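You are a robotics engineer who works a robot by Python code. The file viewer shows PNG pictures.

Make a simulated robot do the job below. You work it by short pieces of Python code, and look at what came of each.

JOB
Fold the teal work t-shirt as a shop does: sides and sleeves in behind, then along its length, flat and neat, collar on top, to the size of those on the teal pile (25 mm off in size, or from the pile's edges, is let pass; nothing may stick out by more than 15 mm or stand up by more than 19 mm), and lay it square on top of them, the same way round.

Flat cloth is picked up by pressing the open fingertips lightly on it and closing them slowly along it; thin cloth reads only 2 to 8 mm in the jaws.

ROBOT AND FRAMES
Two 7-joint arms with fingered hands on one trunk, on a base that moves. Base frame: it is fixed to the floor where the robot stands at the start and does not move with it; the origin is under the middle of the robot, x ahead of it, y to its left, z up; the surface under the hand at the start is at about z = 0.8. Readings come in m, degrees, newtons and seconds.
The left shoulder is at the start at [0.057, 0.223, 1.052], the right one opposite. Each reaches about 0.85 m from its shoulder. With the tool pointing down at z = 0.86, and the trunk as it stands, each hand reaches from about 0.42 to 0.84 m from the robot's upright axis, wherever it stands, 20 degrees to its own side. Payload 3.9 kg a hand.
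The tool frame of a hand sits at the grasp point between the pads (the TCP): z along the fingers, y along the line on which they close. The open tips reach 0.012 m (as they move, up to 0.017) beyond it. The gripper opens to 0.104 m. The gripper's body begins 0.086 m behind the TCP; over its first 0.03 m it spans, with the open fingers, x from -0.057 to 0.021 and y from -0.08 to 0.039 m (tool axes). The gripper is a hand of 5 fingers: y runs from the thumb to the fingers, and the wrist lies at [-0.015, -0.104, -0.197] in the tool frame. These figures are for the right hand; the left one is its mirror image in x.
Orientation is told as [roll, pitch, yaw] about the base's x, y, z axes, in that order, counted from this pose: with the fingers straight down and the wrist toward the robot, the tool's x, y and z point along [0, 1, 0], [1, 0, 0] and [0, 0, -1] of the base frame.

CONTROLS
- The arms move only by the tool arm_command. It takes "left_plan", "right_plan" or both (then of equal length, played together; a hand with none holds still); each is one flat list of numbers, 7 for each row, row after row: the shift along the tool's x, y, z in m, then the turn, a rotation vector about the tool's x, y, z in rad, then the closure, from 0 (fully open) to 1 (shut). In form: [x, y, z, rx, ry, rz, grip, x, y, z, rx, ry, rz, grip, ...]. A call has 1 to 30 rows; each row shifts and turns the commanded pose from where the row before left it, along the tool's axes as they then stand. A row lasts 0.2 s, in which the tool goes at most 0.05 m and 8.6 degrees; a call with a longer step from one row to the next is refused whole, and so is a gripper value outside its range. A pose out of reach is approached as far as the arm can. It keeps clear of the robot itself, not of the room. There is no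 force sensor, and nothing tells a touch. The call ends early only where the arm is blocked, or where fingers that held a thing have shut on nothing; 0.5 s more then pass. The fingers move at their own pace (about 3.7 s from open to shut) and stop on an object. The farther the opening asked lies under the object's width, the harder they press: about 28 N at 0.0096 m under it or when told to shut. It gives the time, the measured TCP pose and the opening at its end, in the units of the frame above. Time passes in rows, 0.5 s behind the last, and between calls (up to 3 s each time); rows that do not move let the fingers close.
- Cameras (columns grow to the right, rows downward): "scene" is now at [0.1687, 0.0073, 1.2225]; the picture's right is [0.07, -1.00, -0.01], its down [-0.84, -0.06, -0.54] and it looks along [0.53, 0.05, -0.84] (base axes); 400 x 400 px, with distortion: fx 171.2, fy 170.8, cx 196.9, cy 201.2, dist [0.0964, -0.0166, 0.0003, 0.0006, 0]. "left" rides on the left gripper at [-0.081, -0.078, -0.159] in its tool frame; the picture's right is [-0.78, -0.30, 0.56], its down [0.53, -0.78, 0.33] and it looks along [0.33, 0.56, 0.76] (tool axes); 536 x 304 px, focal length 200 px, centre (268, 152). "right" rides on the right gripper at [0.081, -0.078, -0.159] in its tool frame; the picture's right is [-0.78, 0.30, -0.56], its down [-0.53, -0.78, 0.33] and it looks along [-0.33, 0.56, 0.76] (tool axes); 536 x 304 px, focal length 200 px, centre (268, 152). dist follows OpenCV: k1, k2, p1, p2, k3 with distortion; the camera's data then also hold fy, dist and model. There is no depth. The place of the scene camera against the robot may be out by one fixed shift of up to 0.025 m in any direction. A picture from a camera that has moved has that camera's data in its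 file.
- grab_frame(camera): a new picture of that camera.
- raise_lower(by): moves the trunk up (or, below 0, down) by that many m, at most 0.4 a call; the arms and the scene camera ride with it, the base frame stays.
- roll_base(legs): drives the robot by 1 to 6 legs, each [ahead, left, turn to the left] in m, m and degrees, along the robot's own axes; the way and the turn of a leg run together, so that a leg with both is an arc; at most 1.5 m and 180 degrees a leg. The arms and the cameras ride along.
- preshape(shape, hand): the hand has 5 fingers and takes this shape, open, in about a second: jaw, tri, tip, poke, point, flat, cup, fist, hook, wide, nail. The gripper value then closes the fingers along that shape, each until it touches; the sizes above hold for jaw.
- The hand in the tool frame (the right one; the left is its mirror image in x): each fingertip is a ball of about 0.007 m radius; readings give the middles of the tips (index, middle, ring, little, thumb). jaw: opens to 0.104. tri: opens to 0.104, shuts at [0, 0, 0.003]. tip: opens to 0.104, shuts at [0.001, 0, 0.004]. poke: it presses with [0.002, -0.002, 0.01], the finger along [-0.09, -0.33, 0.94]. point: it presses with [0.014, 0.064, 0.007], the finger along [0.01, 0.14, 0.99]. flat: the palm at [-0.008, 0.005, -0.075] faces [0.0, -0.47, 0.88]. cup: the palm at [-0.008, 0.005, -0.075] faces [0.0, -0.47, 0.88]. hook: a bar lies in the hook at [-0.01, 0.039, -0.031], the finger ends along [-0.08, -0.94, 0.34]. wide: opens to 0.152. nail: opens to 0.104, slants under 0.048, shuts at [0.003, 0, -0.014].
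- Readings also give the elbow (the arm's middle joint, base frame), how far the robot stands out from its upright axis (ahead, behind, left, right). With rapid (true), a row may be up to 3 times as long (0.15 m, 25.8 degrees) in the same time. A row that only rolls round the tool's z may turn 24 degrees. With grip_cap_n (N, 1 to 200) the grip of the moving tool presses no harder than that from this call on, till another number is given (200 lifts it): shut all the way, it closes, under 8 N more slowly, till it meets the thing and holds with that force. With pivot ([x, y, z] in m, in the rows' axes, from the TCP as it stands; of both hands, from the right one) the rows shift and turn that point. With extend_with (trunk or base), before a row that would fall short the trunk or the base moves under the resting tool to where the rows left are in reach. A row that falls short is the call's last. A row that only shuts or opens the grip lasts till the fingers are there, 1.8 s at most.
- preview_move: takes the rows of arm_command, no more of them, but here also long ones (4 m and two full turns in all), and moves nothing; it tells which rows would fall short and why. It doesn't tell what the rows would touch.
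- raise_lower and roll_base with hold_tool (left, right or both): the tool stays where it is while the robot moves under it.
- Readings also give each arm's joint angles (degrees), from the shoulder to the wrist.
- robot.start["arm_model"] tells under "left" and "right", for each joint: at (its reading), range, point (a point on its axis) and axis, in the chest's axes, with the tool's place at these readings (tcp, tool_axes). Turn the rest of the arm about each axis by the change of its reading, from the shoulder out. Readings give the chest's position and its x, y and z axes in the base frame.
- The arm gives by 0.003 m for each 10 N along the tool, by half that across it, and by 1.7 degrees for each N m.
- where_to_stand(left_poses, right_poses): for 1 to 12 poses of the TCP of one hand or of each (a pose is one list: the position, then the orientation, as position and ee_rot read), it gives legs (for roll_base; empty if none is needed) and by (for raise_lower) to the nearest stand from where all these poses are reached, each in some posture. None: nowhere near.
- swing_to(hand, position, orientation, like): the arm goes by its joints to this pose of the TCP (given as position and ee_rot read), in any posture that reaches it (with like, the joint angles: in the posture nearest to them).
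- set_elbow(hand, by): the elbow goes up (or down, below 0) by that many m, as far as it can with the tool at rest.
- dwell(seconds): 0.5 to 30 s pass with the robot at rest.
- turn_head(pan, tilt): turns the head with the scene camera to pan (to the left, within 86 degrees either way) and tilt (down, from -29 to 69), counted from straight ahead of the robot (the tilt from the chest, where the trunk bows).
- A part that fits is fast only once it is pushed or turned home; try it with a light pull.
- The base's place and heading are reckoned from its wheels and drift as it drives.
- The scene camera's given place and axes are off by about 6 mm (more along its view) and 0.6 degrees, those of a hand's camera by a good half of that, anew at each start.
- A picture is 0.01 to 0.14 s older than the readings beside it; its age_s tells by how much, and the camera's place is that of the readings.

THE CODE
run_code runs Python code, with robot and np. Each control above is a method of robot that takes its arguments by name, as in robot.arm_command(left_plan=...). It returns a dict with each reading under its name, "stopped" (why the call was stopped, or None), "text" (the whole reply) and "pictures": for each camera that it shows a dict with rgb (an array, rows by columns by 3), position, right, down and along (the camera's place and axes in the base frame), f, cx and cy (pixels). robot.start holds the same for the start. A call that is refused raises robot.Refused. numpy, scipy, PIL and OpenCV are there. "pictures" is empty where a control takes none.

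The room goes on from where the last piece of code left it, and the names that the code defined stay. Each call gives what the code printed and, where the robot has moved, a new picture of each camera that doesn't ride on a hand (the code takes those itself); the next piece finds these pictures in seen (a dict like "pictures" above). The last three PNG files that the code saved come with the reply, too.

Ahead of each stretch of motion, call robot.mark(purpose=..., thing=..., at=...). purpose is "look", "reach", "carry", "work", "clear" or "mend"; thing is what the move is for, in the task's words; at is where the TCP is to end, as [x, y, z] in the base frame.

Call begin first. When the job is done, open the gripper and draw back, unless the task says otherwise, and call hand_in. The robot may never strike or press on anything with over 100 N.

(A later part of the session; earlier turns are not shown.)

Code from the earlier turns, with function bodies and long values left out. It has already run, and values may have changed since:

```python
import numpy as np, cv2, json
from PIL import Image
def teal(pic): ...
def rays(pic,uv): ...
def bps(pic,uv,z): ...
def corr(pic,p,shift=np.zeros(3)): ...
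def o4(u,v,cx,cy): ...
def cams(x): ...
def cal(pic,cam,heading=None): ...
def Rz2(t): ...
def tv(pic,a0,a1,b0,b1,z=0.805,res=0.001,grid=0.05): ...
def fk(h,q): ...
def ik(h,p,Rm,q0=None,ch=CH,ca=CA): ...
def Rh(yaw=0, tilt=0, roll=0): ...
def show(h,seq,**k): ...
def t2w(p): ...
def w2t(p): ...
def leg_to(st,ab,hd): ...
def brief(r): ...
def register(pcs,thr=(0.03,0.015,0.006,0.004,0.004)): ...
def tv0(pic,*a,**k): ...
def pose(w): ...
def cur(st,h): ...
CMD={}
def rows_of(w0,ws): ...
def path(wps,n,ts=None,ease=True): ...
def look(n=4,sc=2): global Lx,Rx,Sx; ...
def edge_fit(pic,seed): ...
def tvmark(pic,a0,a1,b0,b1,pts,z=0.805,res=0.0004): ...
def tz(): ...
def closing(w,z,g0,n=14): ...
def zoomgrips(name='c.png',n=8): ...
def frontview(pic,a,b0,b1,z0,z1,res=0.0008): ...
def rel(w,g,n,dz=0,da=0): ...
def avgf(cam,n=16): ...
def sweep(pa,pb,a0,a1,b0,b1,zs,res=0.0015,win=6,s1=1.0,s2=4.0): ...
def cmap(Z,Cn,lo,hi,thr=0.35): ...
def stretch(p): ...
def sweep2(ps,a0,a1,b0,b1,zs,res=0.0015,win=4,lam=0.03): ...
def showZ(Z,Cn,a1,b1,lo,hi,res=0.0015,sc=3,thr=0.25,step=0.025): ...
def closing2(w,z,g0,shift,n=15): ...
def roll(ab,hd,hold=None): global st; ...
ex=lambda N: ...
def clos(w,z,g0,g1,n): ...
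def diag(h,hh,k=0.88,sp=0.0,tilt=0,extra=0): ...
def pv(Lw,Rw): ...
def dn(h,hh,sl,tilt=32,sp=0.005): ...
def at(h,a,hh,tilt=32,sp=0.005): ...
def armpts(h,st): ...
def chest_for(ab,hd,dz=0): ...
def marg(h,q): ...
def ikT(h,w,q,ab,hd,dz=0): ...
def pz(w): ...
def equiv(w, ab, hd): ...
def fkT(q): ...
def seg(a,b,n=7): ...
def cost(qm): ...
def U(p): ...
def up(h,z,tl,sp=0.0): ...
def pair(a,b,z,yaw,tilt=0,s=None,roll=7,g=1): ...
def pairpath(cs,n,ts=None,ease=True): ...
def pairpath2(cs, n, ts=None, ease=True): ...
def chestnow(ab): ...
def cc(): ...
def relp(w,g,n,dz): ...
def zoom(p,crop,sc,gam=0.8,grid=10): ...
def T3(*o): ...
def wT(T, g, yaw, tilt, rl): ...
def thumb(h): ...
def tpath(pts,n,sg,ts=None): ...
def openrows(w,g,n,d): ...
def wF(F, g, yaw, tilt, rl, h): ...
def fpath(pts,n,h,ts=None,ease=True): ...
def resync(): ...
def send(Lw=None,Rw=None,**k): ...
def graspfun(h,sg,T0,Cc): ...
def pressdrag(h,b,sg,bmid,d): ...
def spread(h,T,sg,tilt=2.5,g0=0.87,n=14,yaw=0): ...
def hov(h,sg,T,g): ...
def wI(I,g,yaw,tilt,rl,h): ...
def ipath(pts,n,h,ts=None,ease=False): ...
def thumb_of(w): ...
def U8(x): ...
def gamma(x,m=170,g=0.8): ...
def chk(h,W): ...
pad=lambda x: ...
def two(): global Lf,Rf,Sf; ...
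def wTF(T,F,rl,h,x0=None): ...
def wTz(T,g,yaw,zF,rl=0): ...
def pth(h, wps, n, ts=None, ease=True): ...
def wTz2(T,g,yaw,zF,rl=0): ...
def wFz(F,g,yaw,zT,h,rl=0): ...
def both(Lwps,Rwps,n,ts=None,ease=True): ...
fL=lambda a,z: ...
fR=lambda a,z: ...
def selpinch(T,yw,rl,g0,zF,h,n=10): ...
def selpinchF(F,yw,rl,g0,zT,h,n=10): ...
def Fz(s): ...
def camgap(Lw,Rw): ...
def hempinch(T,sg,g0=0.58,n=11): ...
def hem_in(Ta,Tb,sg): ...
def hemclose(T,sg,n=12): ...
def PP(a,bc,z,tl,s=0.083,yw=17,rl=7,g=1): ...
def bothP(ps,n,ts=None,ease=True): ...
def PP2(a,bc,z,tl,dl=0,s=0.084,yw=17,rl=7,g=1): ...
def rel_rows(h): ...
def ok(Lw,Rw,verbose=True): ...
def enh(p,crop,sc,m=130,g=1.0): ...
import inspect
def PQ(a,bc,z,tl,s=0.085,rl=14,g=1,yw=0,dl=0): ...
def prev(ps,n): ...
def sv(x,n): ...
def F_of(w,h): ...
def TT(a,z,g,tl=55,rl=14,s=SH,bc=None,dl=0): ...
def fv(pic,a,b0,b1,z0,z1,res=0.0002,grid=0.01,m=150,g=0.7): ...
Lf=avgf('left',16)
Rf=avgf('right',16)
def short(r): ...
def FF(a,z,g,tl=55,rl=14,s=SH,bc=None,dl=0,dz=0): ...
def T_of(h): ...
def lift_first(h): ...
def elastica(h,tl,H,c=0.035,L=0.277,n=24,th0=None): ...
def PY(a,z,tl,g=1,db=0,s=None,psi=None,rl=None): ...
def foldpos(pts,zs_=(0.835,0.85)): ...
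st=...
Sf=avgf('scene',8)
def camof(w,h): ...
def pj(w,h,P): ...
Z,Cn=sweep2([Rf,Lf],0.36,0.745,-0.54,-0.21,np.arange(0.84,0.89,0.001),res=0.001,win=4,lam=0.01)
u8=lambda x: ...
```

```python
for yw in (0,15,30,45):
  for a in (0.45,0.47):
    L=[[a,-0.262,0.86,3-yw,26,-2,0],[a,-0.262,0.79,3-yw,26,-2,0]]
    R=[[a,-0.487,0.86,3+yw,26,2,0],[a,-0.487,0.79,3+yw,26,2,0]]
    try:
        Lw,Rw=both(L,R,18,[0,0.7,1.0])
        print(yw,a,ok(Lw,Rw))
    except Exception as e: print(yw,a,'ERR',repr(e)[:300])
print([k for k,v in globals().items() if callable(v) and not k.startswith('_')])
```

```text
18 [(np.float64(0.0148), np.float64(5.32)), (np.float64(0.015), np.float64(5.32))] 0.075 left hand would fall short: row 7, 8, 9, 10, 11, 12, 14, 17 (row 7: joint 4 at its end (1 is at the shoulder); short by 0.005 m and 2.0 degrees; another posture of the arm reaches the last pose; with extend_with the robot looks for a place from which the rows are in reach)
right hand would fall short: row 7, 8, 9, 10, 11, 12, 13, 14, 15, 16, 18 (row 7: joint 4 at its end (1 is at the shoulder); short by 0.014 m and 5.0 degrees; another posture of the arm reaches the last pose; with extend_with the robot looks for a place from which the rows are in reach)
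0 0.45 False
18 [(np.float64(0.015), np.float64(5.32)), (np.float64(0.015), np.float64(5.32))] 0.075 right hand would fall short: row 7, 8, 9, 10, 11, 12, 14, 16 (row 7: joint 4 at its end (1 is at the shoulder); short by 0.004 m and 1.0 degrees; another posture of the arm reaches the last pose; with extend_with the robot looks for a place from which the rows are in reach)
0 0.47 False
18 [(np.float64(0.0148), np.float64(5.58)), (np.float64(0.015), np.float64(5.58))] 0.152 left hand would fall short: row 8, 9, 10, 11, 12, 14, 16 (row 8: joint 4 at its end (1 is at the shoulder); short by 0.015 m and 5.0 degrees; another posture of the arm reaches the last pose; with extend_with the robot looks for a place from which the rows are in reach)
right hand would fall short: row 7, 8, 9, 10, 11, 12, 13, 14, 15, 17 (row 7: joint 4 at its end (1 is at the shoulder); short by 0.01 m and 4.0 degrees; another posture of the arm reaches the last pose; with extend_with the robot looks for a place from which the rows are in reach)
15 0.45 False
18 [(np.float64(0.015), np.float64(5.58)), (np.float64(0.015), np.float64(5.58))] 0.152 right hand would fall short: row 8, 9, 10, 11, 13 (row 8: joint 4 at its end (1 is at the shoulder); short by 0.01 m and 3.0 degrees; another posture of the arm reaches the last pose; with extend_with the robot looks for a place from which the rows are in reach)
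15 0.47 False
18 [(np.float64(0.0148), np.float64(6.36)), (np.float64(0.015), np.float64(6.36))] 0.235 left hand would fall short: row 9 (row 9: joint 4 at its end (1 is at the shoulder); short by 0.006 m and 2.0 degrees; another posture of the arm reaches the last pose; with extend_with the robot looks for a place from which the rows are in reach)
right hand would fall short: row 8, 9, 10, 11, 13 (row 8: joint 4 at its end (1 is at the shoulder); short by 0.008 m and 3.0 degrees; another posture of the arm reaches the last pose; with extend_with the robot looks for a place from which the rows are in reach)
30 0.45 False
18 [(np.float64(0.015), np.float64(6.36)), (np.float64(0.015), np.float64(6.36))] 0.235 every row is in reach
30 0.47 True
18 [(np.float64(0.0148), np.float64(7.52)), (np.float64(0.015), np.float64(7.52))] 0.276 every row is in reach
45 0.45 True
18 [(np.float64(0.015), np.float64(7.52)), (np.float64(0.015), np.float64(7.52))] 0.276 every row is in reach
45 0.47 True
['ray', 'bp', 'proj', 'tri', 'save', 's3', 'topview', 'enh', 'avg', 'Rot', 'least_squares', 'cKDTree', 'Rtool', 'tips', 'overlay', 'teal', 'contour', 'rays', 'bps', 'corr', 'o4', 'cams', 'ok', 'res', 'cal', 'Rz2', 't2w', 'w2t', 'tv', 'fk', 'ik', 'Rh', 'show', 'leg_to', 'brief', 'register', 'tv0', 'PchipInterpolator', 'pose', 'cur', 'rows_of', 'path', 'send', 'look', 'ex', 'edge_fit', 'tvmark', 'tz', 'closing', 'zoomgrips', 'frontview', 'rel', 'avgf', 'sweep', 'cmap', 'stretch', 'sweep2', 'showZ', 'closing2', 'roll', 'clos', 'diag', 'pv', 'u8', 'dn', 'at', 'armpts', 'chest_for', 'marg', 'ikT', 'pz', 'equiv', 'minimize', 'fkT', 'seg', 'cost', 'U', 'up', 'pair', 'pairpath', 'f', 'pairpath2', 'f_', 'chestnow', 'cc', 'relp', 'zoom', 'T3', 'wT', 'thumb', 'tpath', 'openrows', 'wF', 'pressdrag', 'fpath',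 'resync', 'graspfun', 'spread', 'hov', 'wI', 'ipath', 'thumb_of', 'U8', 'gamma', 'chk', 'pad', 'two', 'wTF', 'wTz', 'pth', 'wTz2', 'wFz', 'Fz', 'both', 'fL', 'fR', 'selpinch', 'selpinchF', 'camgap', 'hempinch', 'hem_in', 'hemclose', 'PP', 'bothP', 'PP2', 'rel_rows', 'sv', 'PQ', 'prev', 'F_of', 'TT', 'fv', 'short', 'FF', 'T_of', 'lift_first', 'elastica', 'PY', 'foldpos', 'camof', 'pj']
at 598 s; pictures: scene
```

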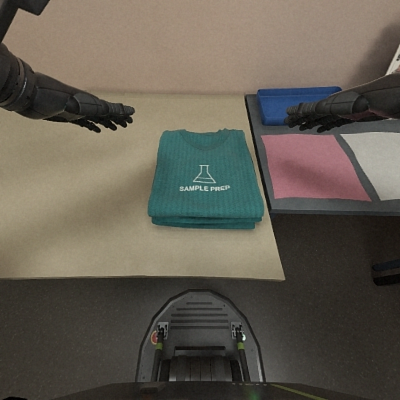

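```python
def patL(a,z,g=0): return [a,-0.285,z,3-9,26,-2,g]
def patR(a,z,g=0): return [a,-0.472,z,3+9,26,2,g]
for amid,aend in ((0.49,0.478),(0.50,0.48),(0.51,0.485)):
    L=[[amid,-0.25,0.90,-2,10,-10,0],patL(aend+0.003,0.83),patL(aend,0.81),patL(aend,0.792)]
    R=[[amid+0.005,-0.505,0.90,8,10,10,0],patR(aend+0.003,0.83),patR(aend,0.81),patR(aend,0.792)]
    Lw,Rw=both(L,R,17,[0,0.35,0.65,0.8,1.0])
    print(amid,aend,ok(Lw,Rw))
```

```text
17 [(np.float64(0.0229), np.float64(6.04)), (np.float64(0.0228), np.float64(6.04))] 0.082 every row is in reach
0.49 0.478 True
17 [(np.float64(0.0232), np.float64(6.04)), (np.float64(0.0233), np.float64(6.04))] 0.082 every row is in reach
0.5 0.48 True
17 [(np.float64(0.0236), np.float64(6.04)), (np.float64(0.024), np.float64(6.04))] 0.082 every row is in reach
0.51 0.485 True
at 598 s; pictures: scene
```

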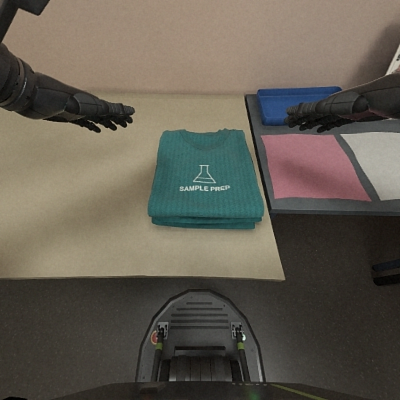

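```python
amid,aend=0.49,0.48
L=[[amid,-0.25,0.90,-2,10,-10,0],patL(aend+0.003,0.83),patL(aend,0.81),patL(aend,0.792)]
R=[[amid+0.005,-0.505,0.90,8,10,10,0],patR(aend+0.003,0.83),patR(aend,0.81),patR(aend,0.792)]
Lw,Rw=both(L,R,17,[0,0.35,0.65,0.8,1.0])
if ok(Lw,Rw):
    robot.mark(purpose="work",thing="teal work t-shirt (press its near corners flat on the pile)",at=t2w([aend,-0.285,0.792]).tolist())
    send(Lw,Rw)
    tz()
    print(st['stopped'],st['left_position'],st['left_ee_rot'],st['right_position'],st['right_ee_rot'])
    two()
    Image.fromarray(u8(np.vstack([Lf['rgb'],Rf['rgb']]))).resize((1072,1216),Image.LANCZOS).save('lr.png')
    Image.fromarray(u8(Sf['rgb'])).resize((1000,1000),Image.LANCZOS).save('s.png')
```

```text
17 [(np.float64(0.0229), np.float64(6.04)), (np.float64(0.0227), np.float64(6.04))] 0.082 every row is in reach
t 602.3 stopped None base [-0.0781, -0.38, -13.3] chest [-0.0637, -0.3846, 1.0607]
  left [ 0.479  -0.2858  0.7926] [-2.2, -26.2, np.float64(-6.0)] gap 0.096 q [96.0, 37.5, -118.6, 135.4, 1.2, -83.1, 110.0]
  right [ 0.48   -0.4729  0.792 ] [1.7, -26.2, np.float64(12.2)] gap 0.0 q [99.2, 43.1, -124.0, 138.7, -1.9, -80.6, 111.2]
left [[0.5519, -0.3035, 0.8574], [0.5661, -0.2827, 0.8571], [0.5602, -0.2601, 0.856], [0.5374, -0.2349, 0.855], [0.5032, -0.3276, 0.8606]]
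right [[0.5522, -0.4463, 0.8579], [0.5669, -0.4651, 0.8562], [0.5624, -0.4897, 0.8567], [0.5433, -0.5173, 0.8564], [0.5004, -0.428, 0.8605]]
None [0.381, -0.4115, 0.7926] [-2.2, -26.2, -22.5] [0.3289, -0.5912, 0.792] [1.7, -26.2, -4.3]
at 602 s; pictures: scene, lr.png, s.png
```

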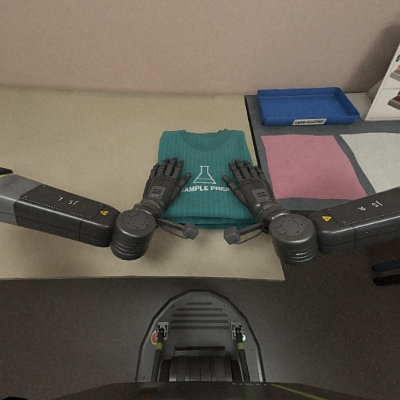

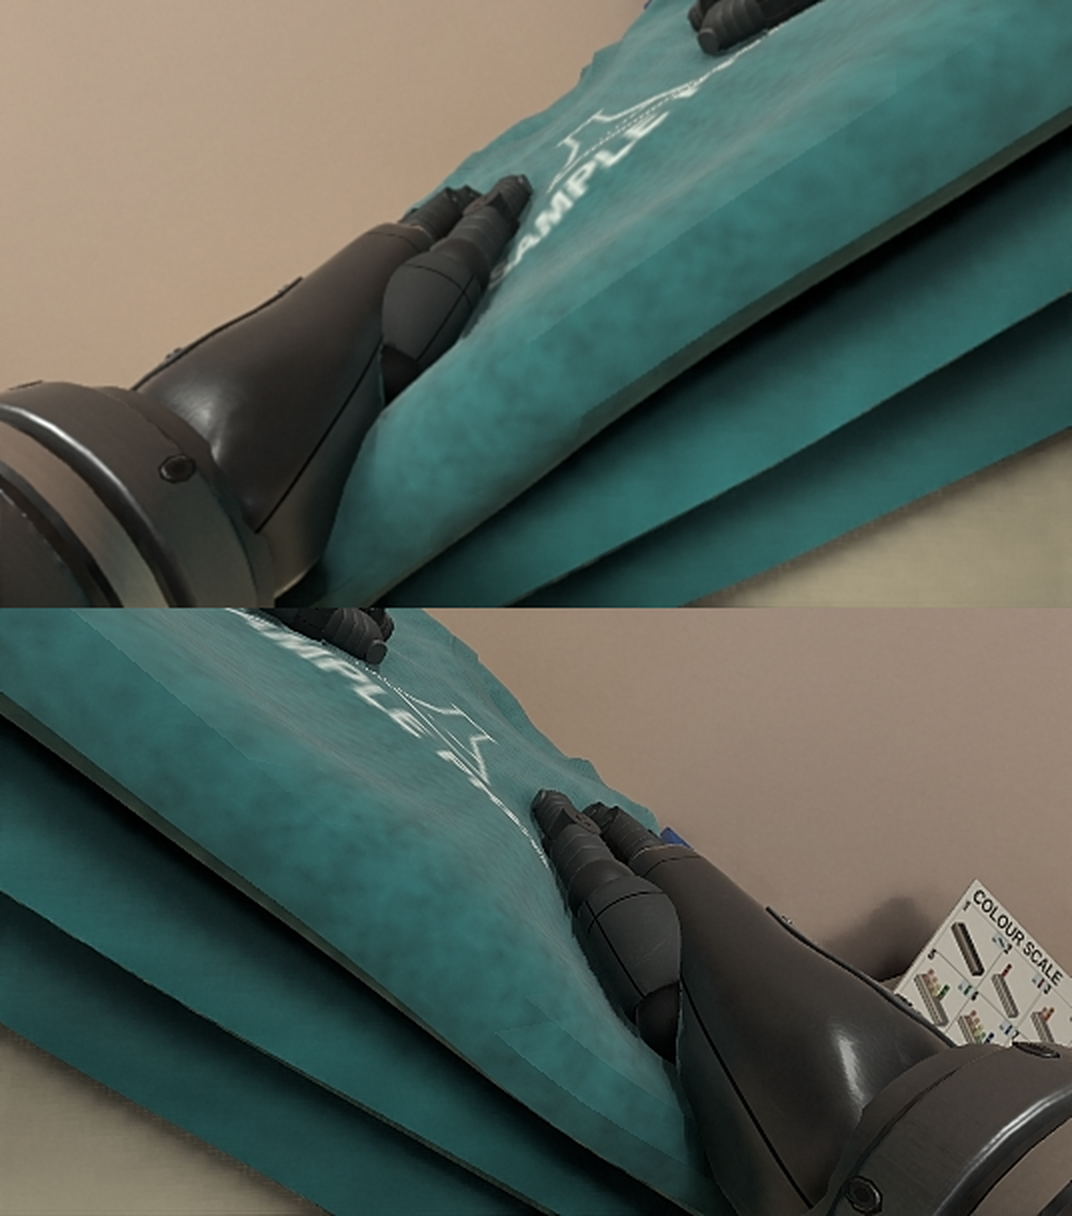

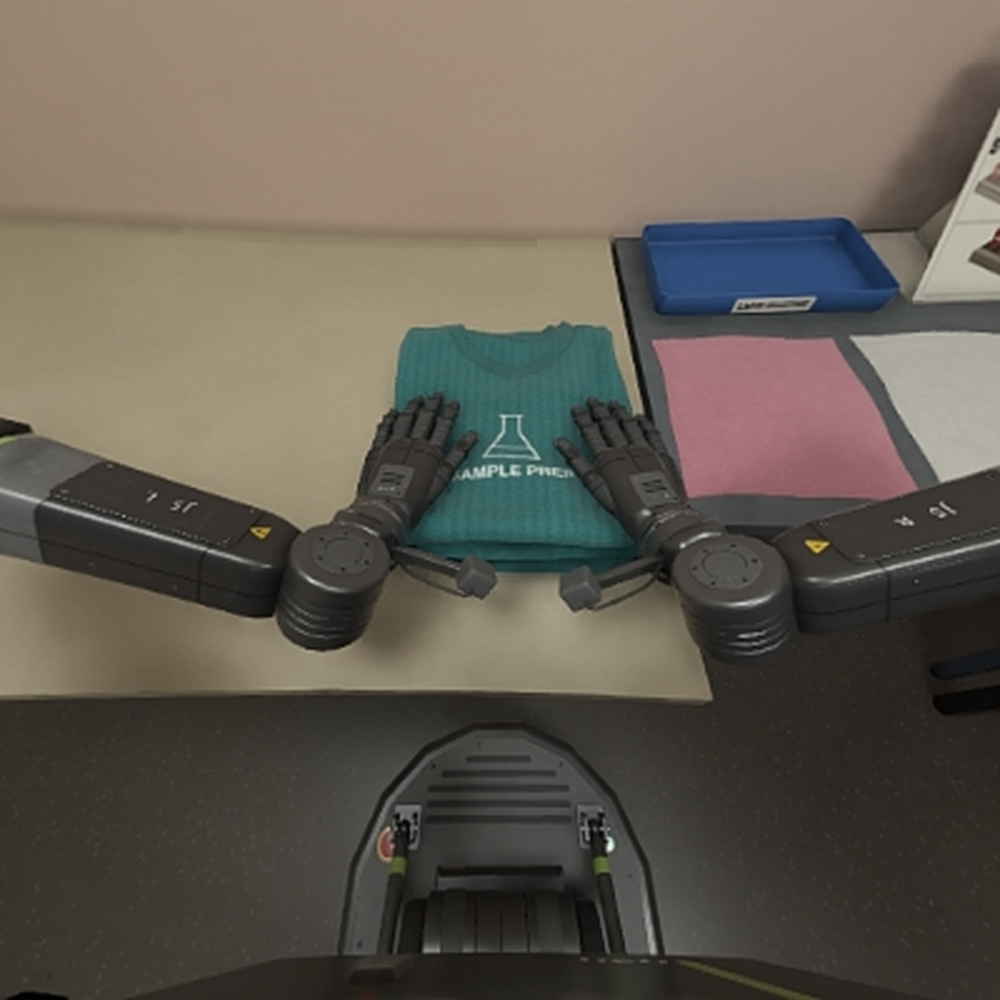

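```python
Lw,Rw=both([patL(aend,0.787)],[patR(aend,0.787)],3)
if ok(Lw,Rw):
    send(Lw,Rw)
    tz()
    print(st['stopped'])
```

```text
3 [(np.float64(0.0021), np.float64(0.0)), (np.float64(0.0021), np.float64(0.0))] 0.082 every row is in reach
t 603.5 stopped None base [-0.078, -0.38, -13.3] chest [-0.0643, -0.3846, 1.0602]
  left [ 0.4791 -0.2861  0.7896] [-2.2, -26.7, np.float64(-6.0)] gap 0.0 q [96.2, 37.0, -119.8, 135.1, 0.2, -83.3, 111.1]
  right [ 0.4799 -0.4724  0.7894] [1.8, -26.6, np.float64(12.1)] gap 0.0 q [98.6, 43.0, -124.1, 138.4, -2.8, -80.8, 111.5]
left [[0.5532, -0.3042, 0.8565], [0.567, -0.2829, 0.8557], [0.5597, -0.2604, 0.8537], [0.5366, -0.2352, 0.8527], [0.5037, -0.3268, 0.859]]
right [[0.5518, -0.4461, 0.8558], [0.5676, -0.4658, 0.8546], [0.5619, -0.4895, 0.8546], [0.5428, -0.5171, 0.854], [0.5009, -0.429, 0.858]]
None
at 604 s; pictures: scene
```

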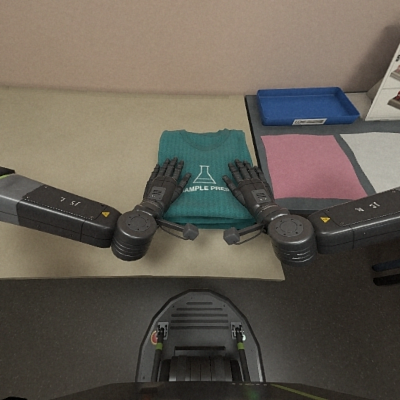

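```python
L=[patL(aend,0.805),patL(aend+0.002,0.84),[0.49,-0.25,0.91,-2,10,-10,0],[0.442,-0.203,0.985,3,-13,-22,0]]
R=[patR(aend,0.805),patR(aend+0.002,0.84),[0.495,-0.505,0.91,8,10,10,0],[0.458,-0.553,0.985,3,-13,22,0]]
Lw,Rw=both(L,R,17,[0,0.18,0.35,0.65,1.0])
if ok(Lw,Rw):
    robot.mark(purpose="clear",thing="teal work t-shirt",at=t2w([0.442,-0.203,0.985]).tolist())
    send(Lw,Rw)
    tz()
    two()
    Z,Cn=sweep2([Rf,Lf],0.36,0.745,-0.54,-0.21,np.arange(0.84,0.89,0.001),res=0.001,win=4,lam=0.01)
    Image.fromarray(showZ(Z,Cn,0.745,-0.21,0.84,0.885,res=0.001,sc=4,step=0.0125,thr=0.2)).save('z.png')
    Image.fromarray(u8(np.vstack([Lf['rgb'],Rf['rgb']]))).resize((1072,1216),Image.LANCZOS).save('lr.png')
    Image.fromarray(u8(Sf['rgb'][100:260,120:290])).resize((1020,960),Image.LANCZOS).save('s.png')
```

```text
17 [(np.float64(0.0218), np.float64(6.04)), (np.float64(0.0218), np.float64(6.04))] 0.082 every row is in reach
t 611.0 stopped None base [-0.078, -0.38, -13.3] chest [-0.064, -0.3845, 1.0612]
  left [ 0.4417 -0.2031  0.9839] [-22.1, 13.1, np.float64(2.9)] gap 0.0 q [128.2, 62.7, -97.7, 124.2, 97.0, -69.7, 73.1]
  right [ 0.458  -0.5529  0.9843] [22.1, 12.8, np.float64(2.9)] gap 0.0 q [135.9, 66.6, -106.4, 124.1, 99.7, -67.6, 68.0]
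left [[0.5426, -0.2003, 0.9891], [0.5471, -0.1811, 0.9732], [0.5341, -0.1607, 0.9684], [0.5152, -0.1345, 0.9787], [0.5114, -0.2185, 1.0285]]
right [[0.5573, -0.5455, 0.989], [0.5649, -0.5653, 0.9743], [0.5537, -0.5856, 0.9693], [0.5395, -0.6143, 0.9811], [0.5245, -0.53, 1.029]]
at 611 s; pictures: scene, z.png, lr.png, s.png
```

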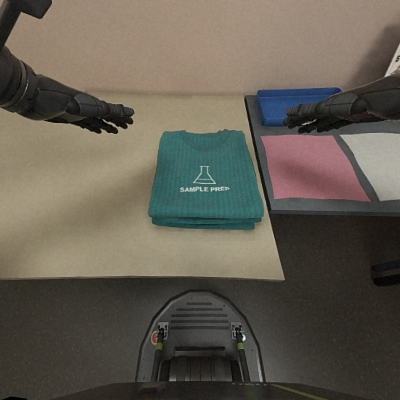

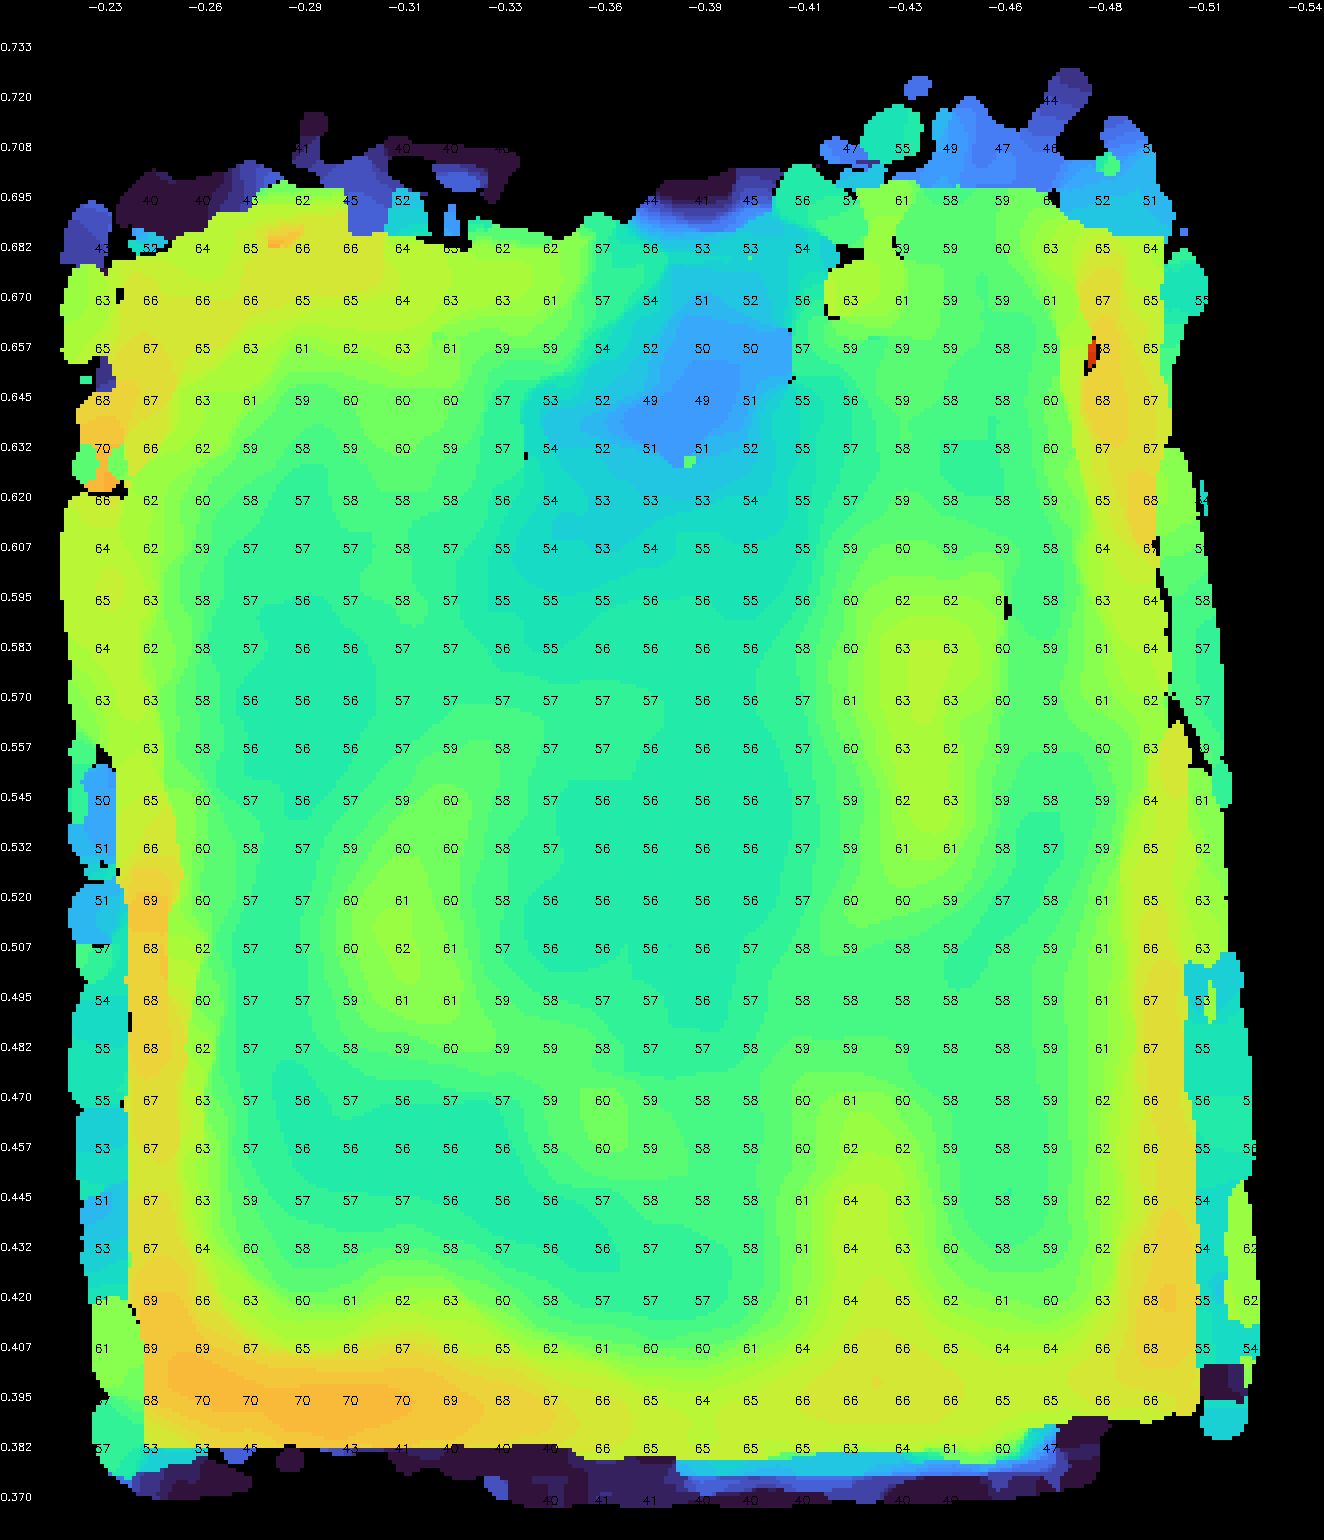

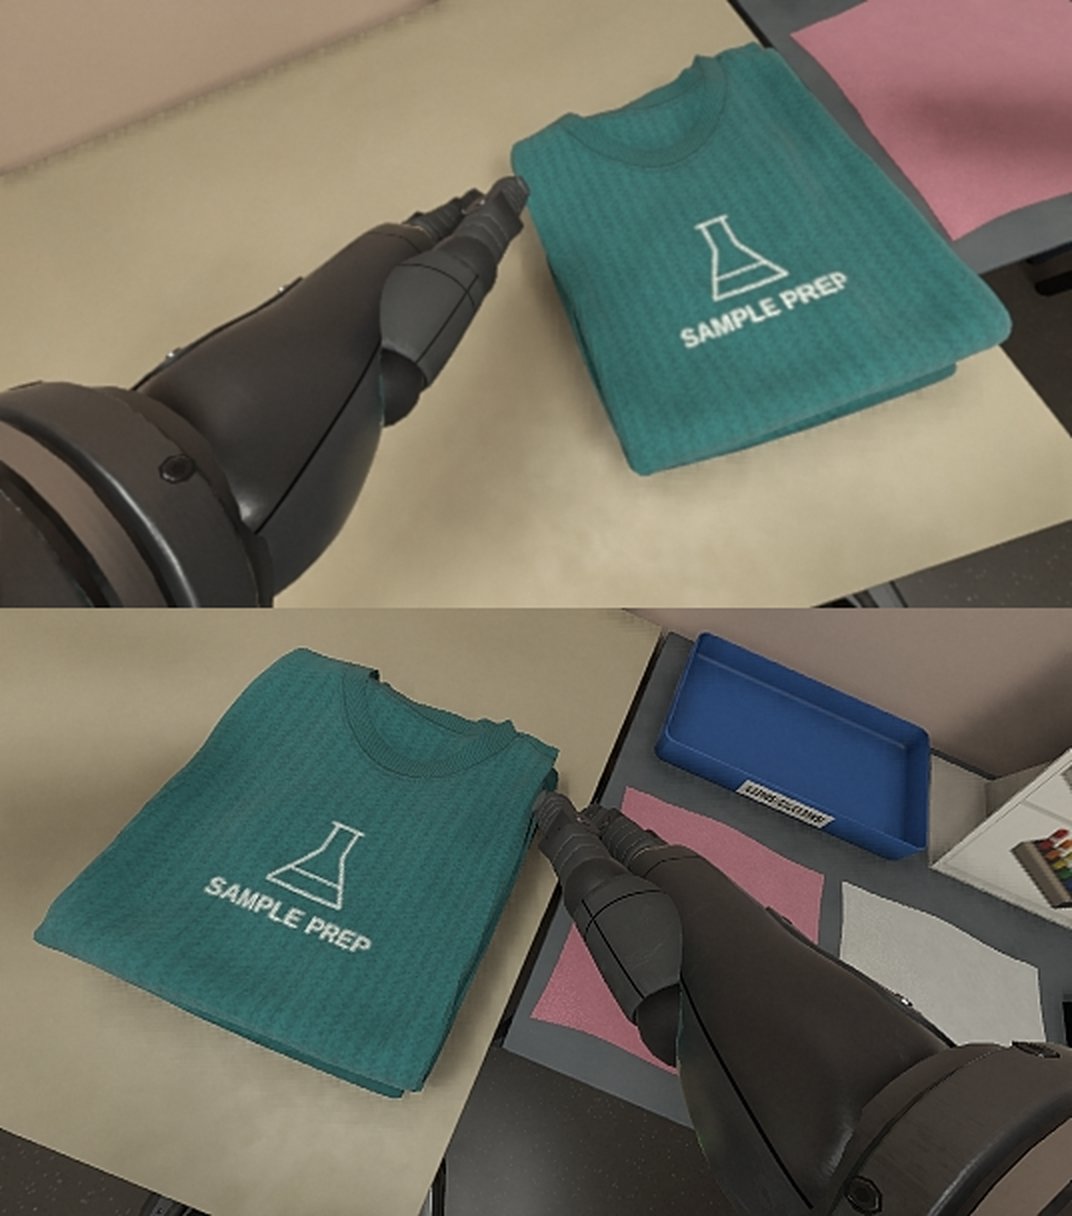

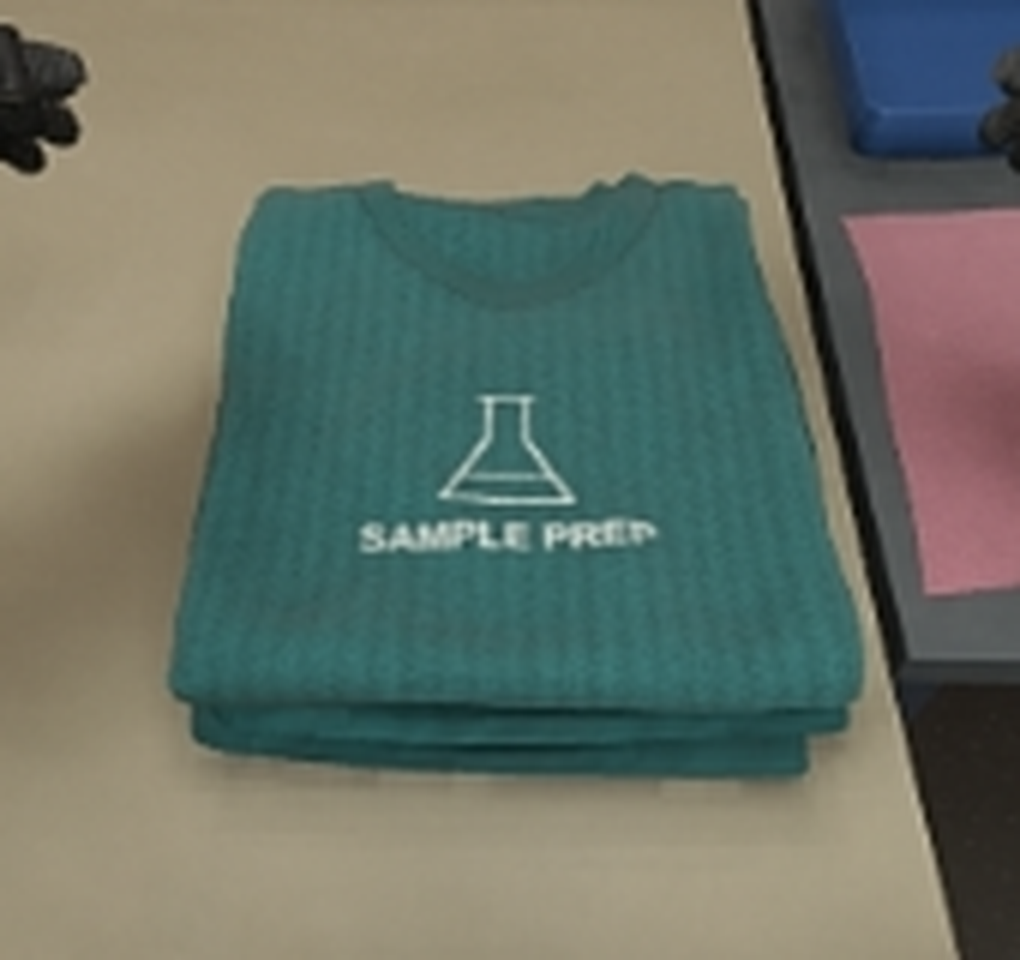

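```python
print(st['text'])
r=robot.grab_frame(camera='scene')
print(r['text'])
m=(Cn>0.5)
print(Z.shape, np.percentile(Z[m],[5,50,95,99]) if m.any() else None)
```

```text
time: 611.0
left_position: [0.3687, -0.3216, 0.9839]
left_ee_rot: [-22.1, 13.1, -13.6]
left_finger_gap: 0.0
left_shape: flat
left_fingertips: [[-0.0126, 0.0971, -0.025], [0.0103, 0.106, -0.019], [0.0326, 0.0954, -0.02], [0.0554, 0.076, -0.0358], [-0.0397, 0.0569, -0.0476]]
left_joint angles: [128.2, 62.7, -97.7, 124.2, 97.0, -69.7, 73.1]
left_elbow: [0.235, 0.063, 1.134]
right_position: [0.2852, -0.6617, 0.9843]
right_ee_rot: [22.1, 12.8, -13.6]
right_finger_gap: 0.0
right_shape: flat
right_fingertips: [[0.0123, 0.096, -0.0237], [-0.0112, 0.1057, -0.0194], [-0.0324, 0.0949, -0.0198], [-0.0552, 0.0771, -0.0378], [0.0402, 0.0559, -0.0469]]
right_joint angles: [135.9, 66.6, -106.4, 124.1, 99.7, -67.6, 68.0]
right_elbow: [-0.029, -0.924, 1.139]
left joints allow a turn about the tool's z of: [210.0, -140.0]
right joints allow a turn about the tool's z of: [150.0, -210.0]
trunk travel left (down, up): [-0.178, 0.213]
robot x, y, heading: [-0.078, -0.38, -13.3]
stands out: [0.54, 0.42, 0.57, 0.59]
chest position: [-0.064, -0.3845, 1.0612]
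chest axes: [[0.9598, -0.2298, -0.1615], [0.2329, 0.9725, 0.0], [0.157, -0.0376, 0.9869]]
head pan, tilt: [0.1, 48.0]
taken
(385, 331) [0.852 0.859 0.867 0.869]
at 611 s; pictures: none, as the robot has not moved
```

```python
robot.mark(purpose="clear",thing="teal work t-shirt",at=t2w([0.442,-0.203,0.985]).tolist())
for h in ('left','right'):
    r=robot.preshape(shape='jaw',hand=h)
print(r['stopped'],r['left_finger_gap'],r['right_finger_gap'],r['left_position'],r['right_position'])
two()
Image.fromarray(u8(Sf['rgb'])).resize((1000,1000),Image.LANCZOS).save('s.png')
Image.fromarray(u8(np.vstack([Lf['rgb'],Rf['rgb']]))).resize((1072,1216),Image.LANCZOS).save('lr.png')
```

```text
None 0.101 0.0972 [0.3686, -0.3219, 0.9838] [0.2852, -0.6617, 0.9842]
at 613 s; pictures: scene, s.png, lr.png
```

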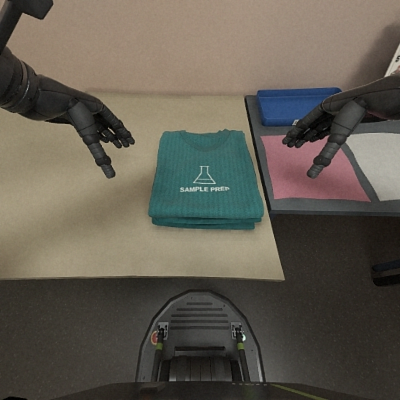

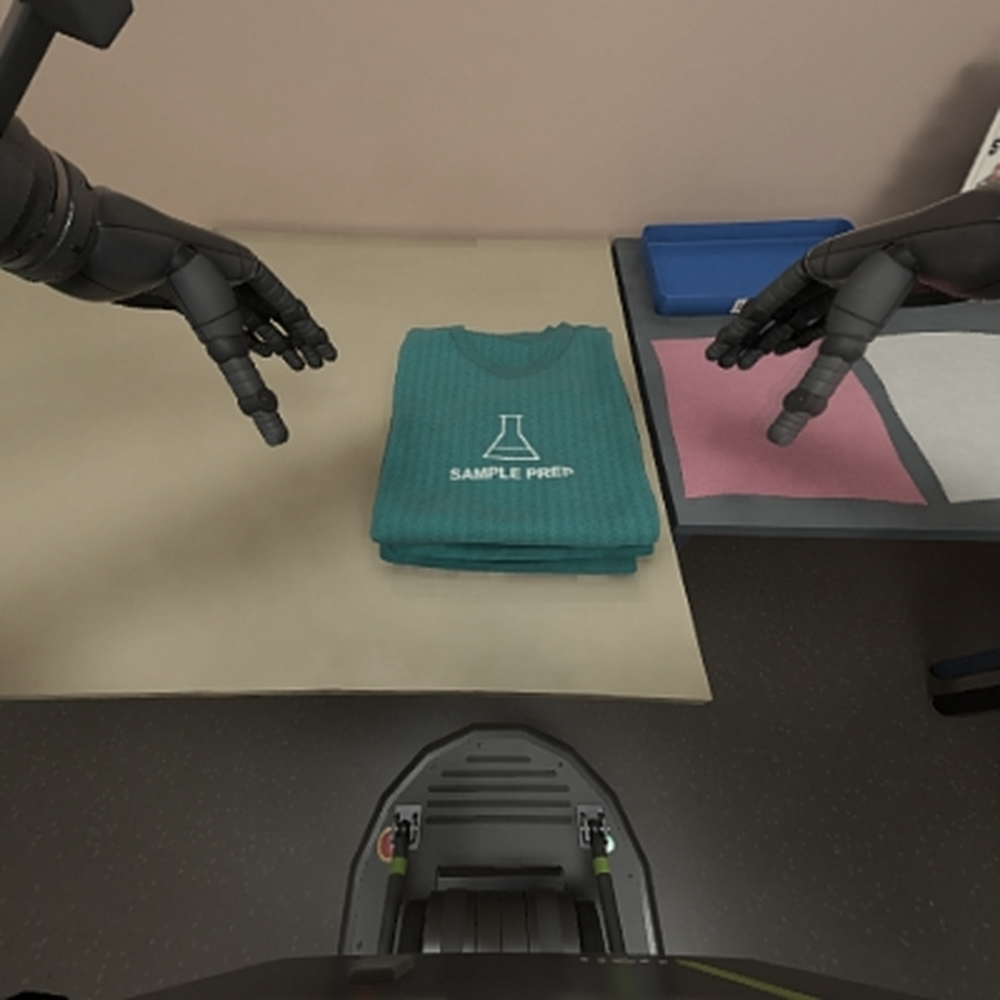

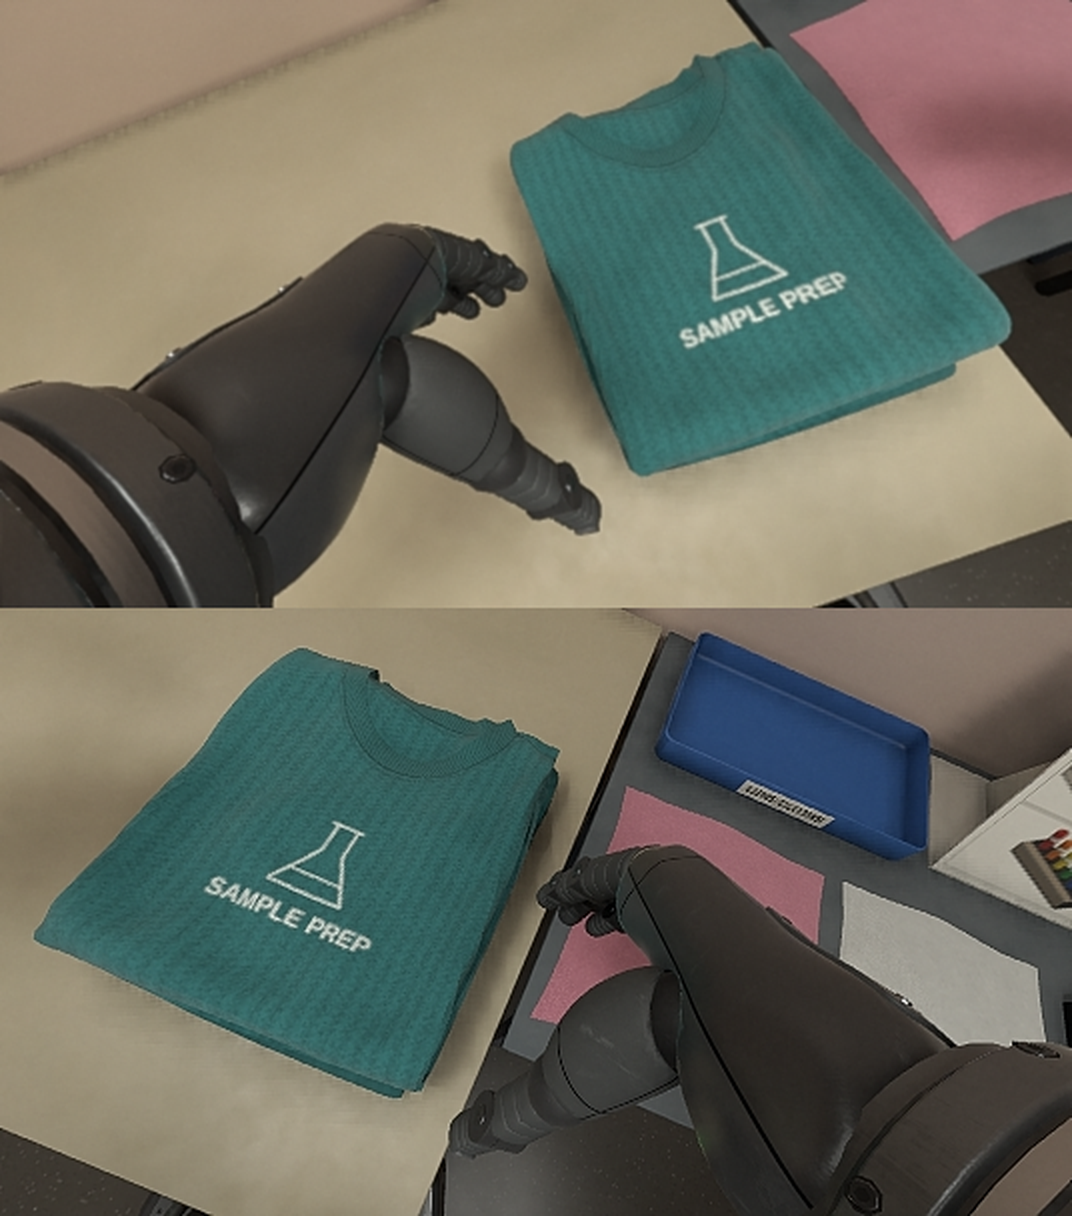

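Request:
hand_in()

```text
Handed in.
```

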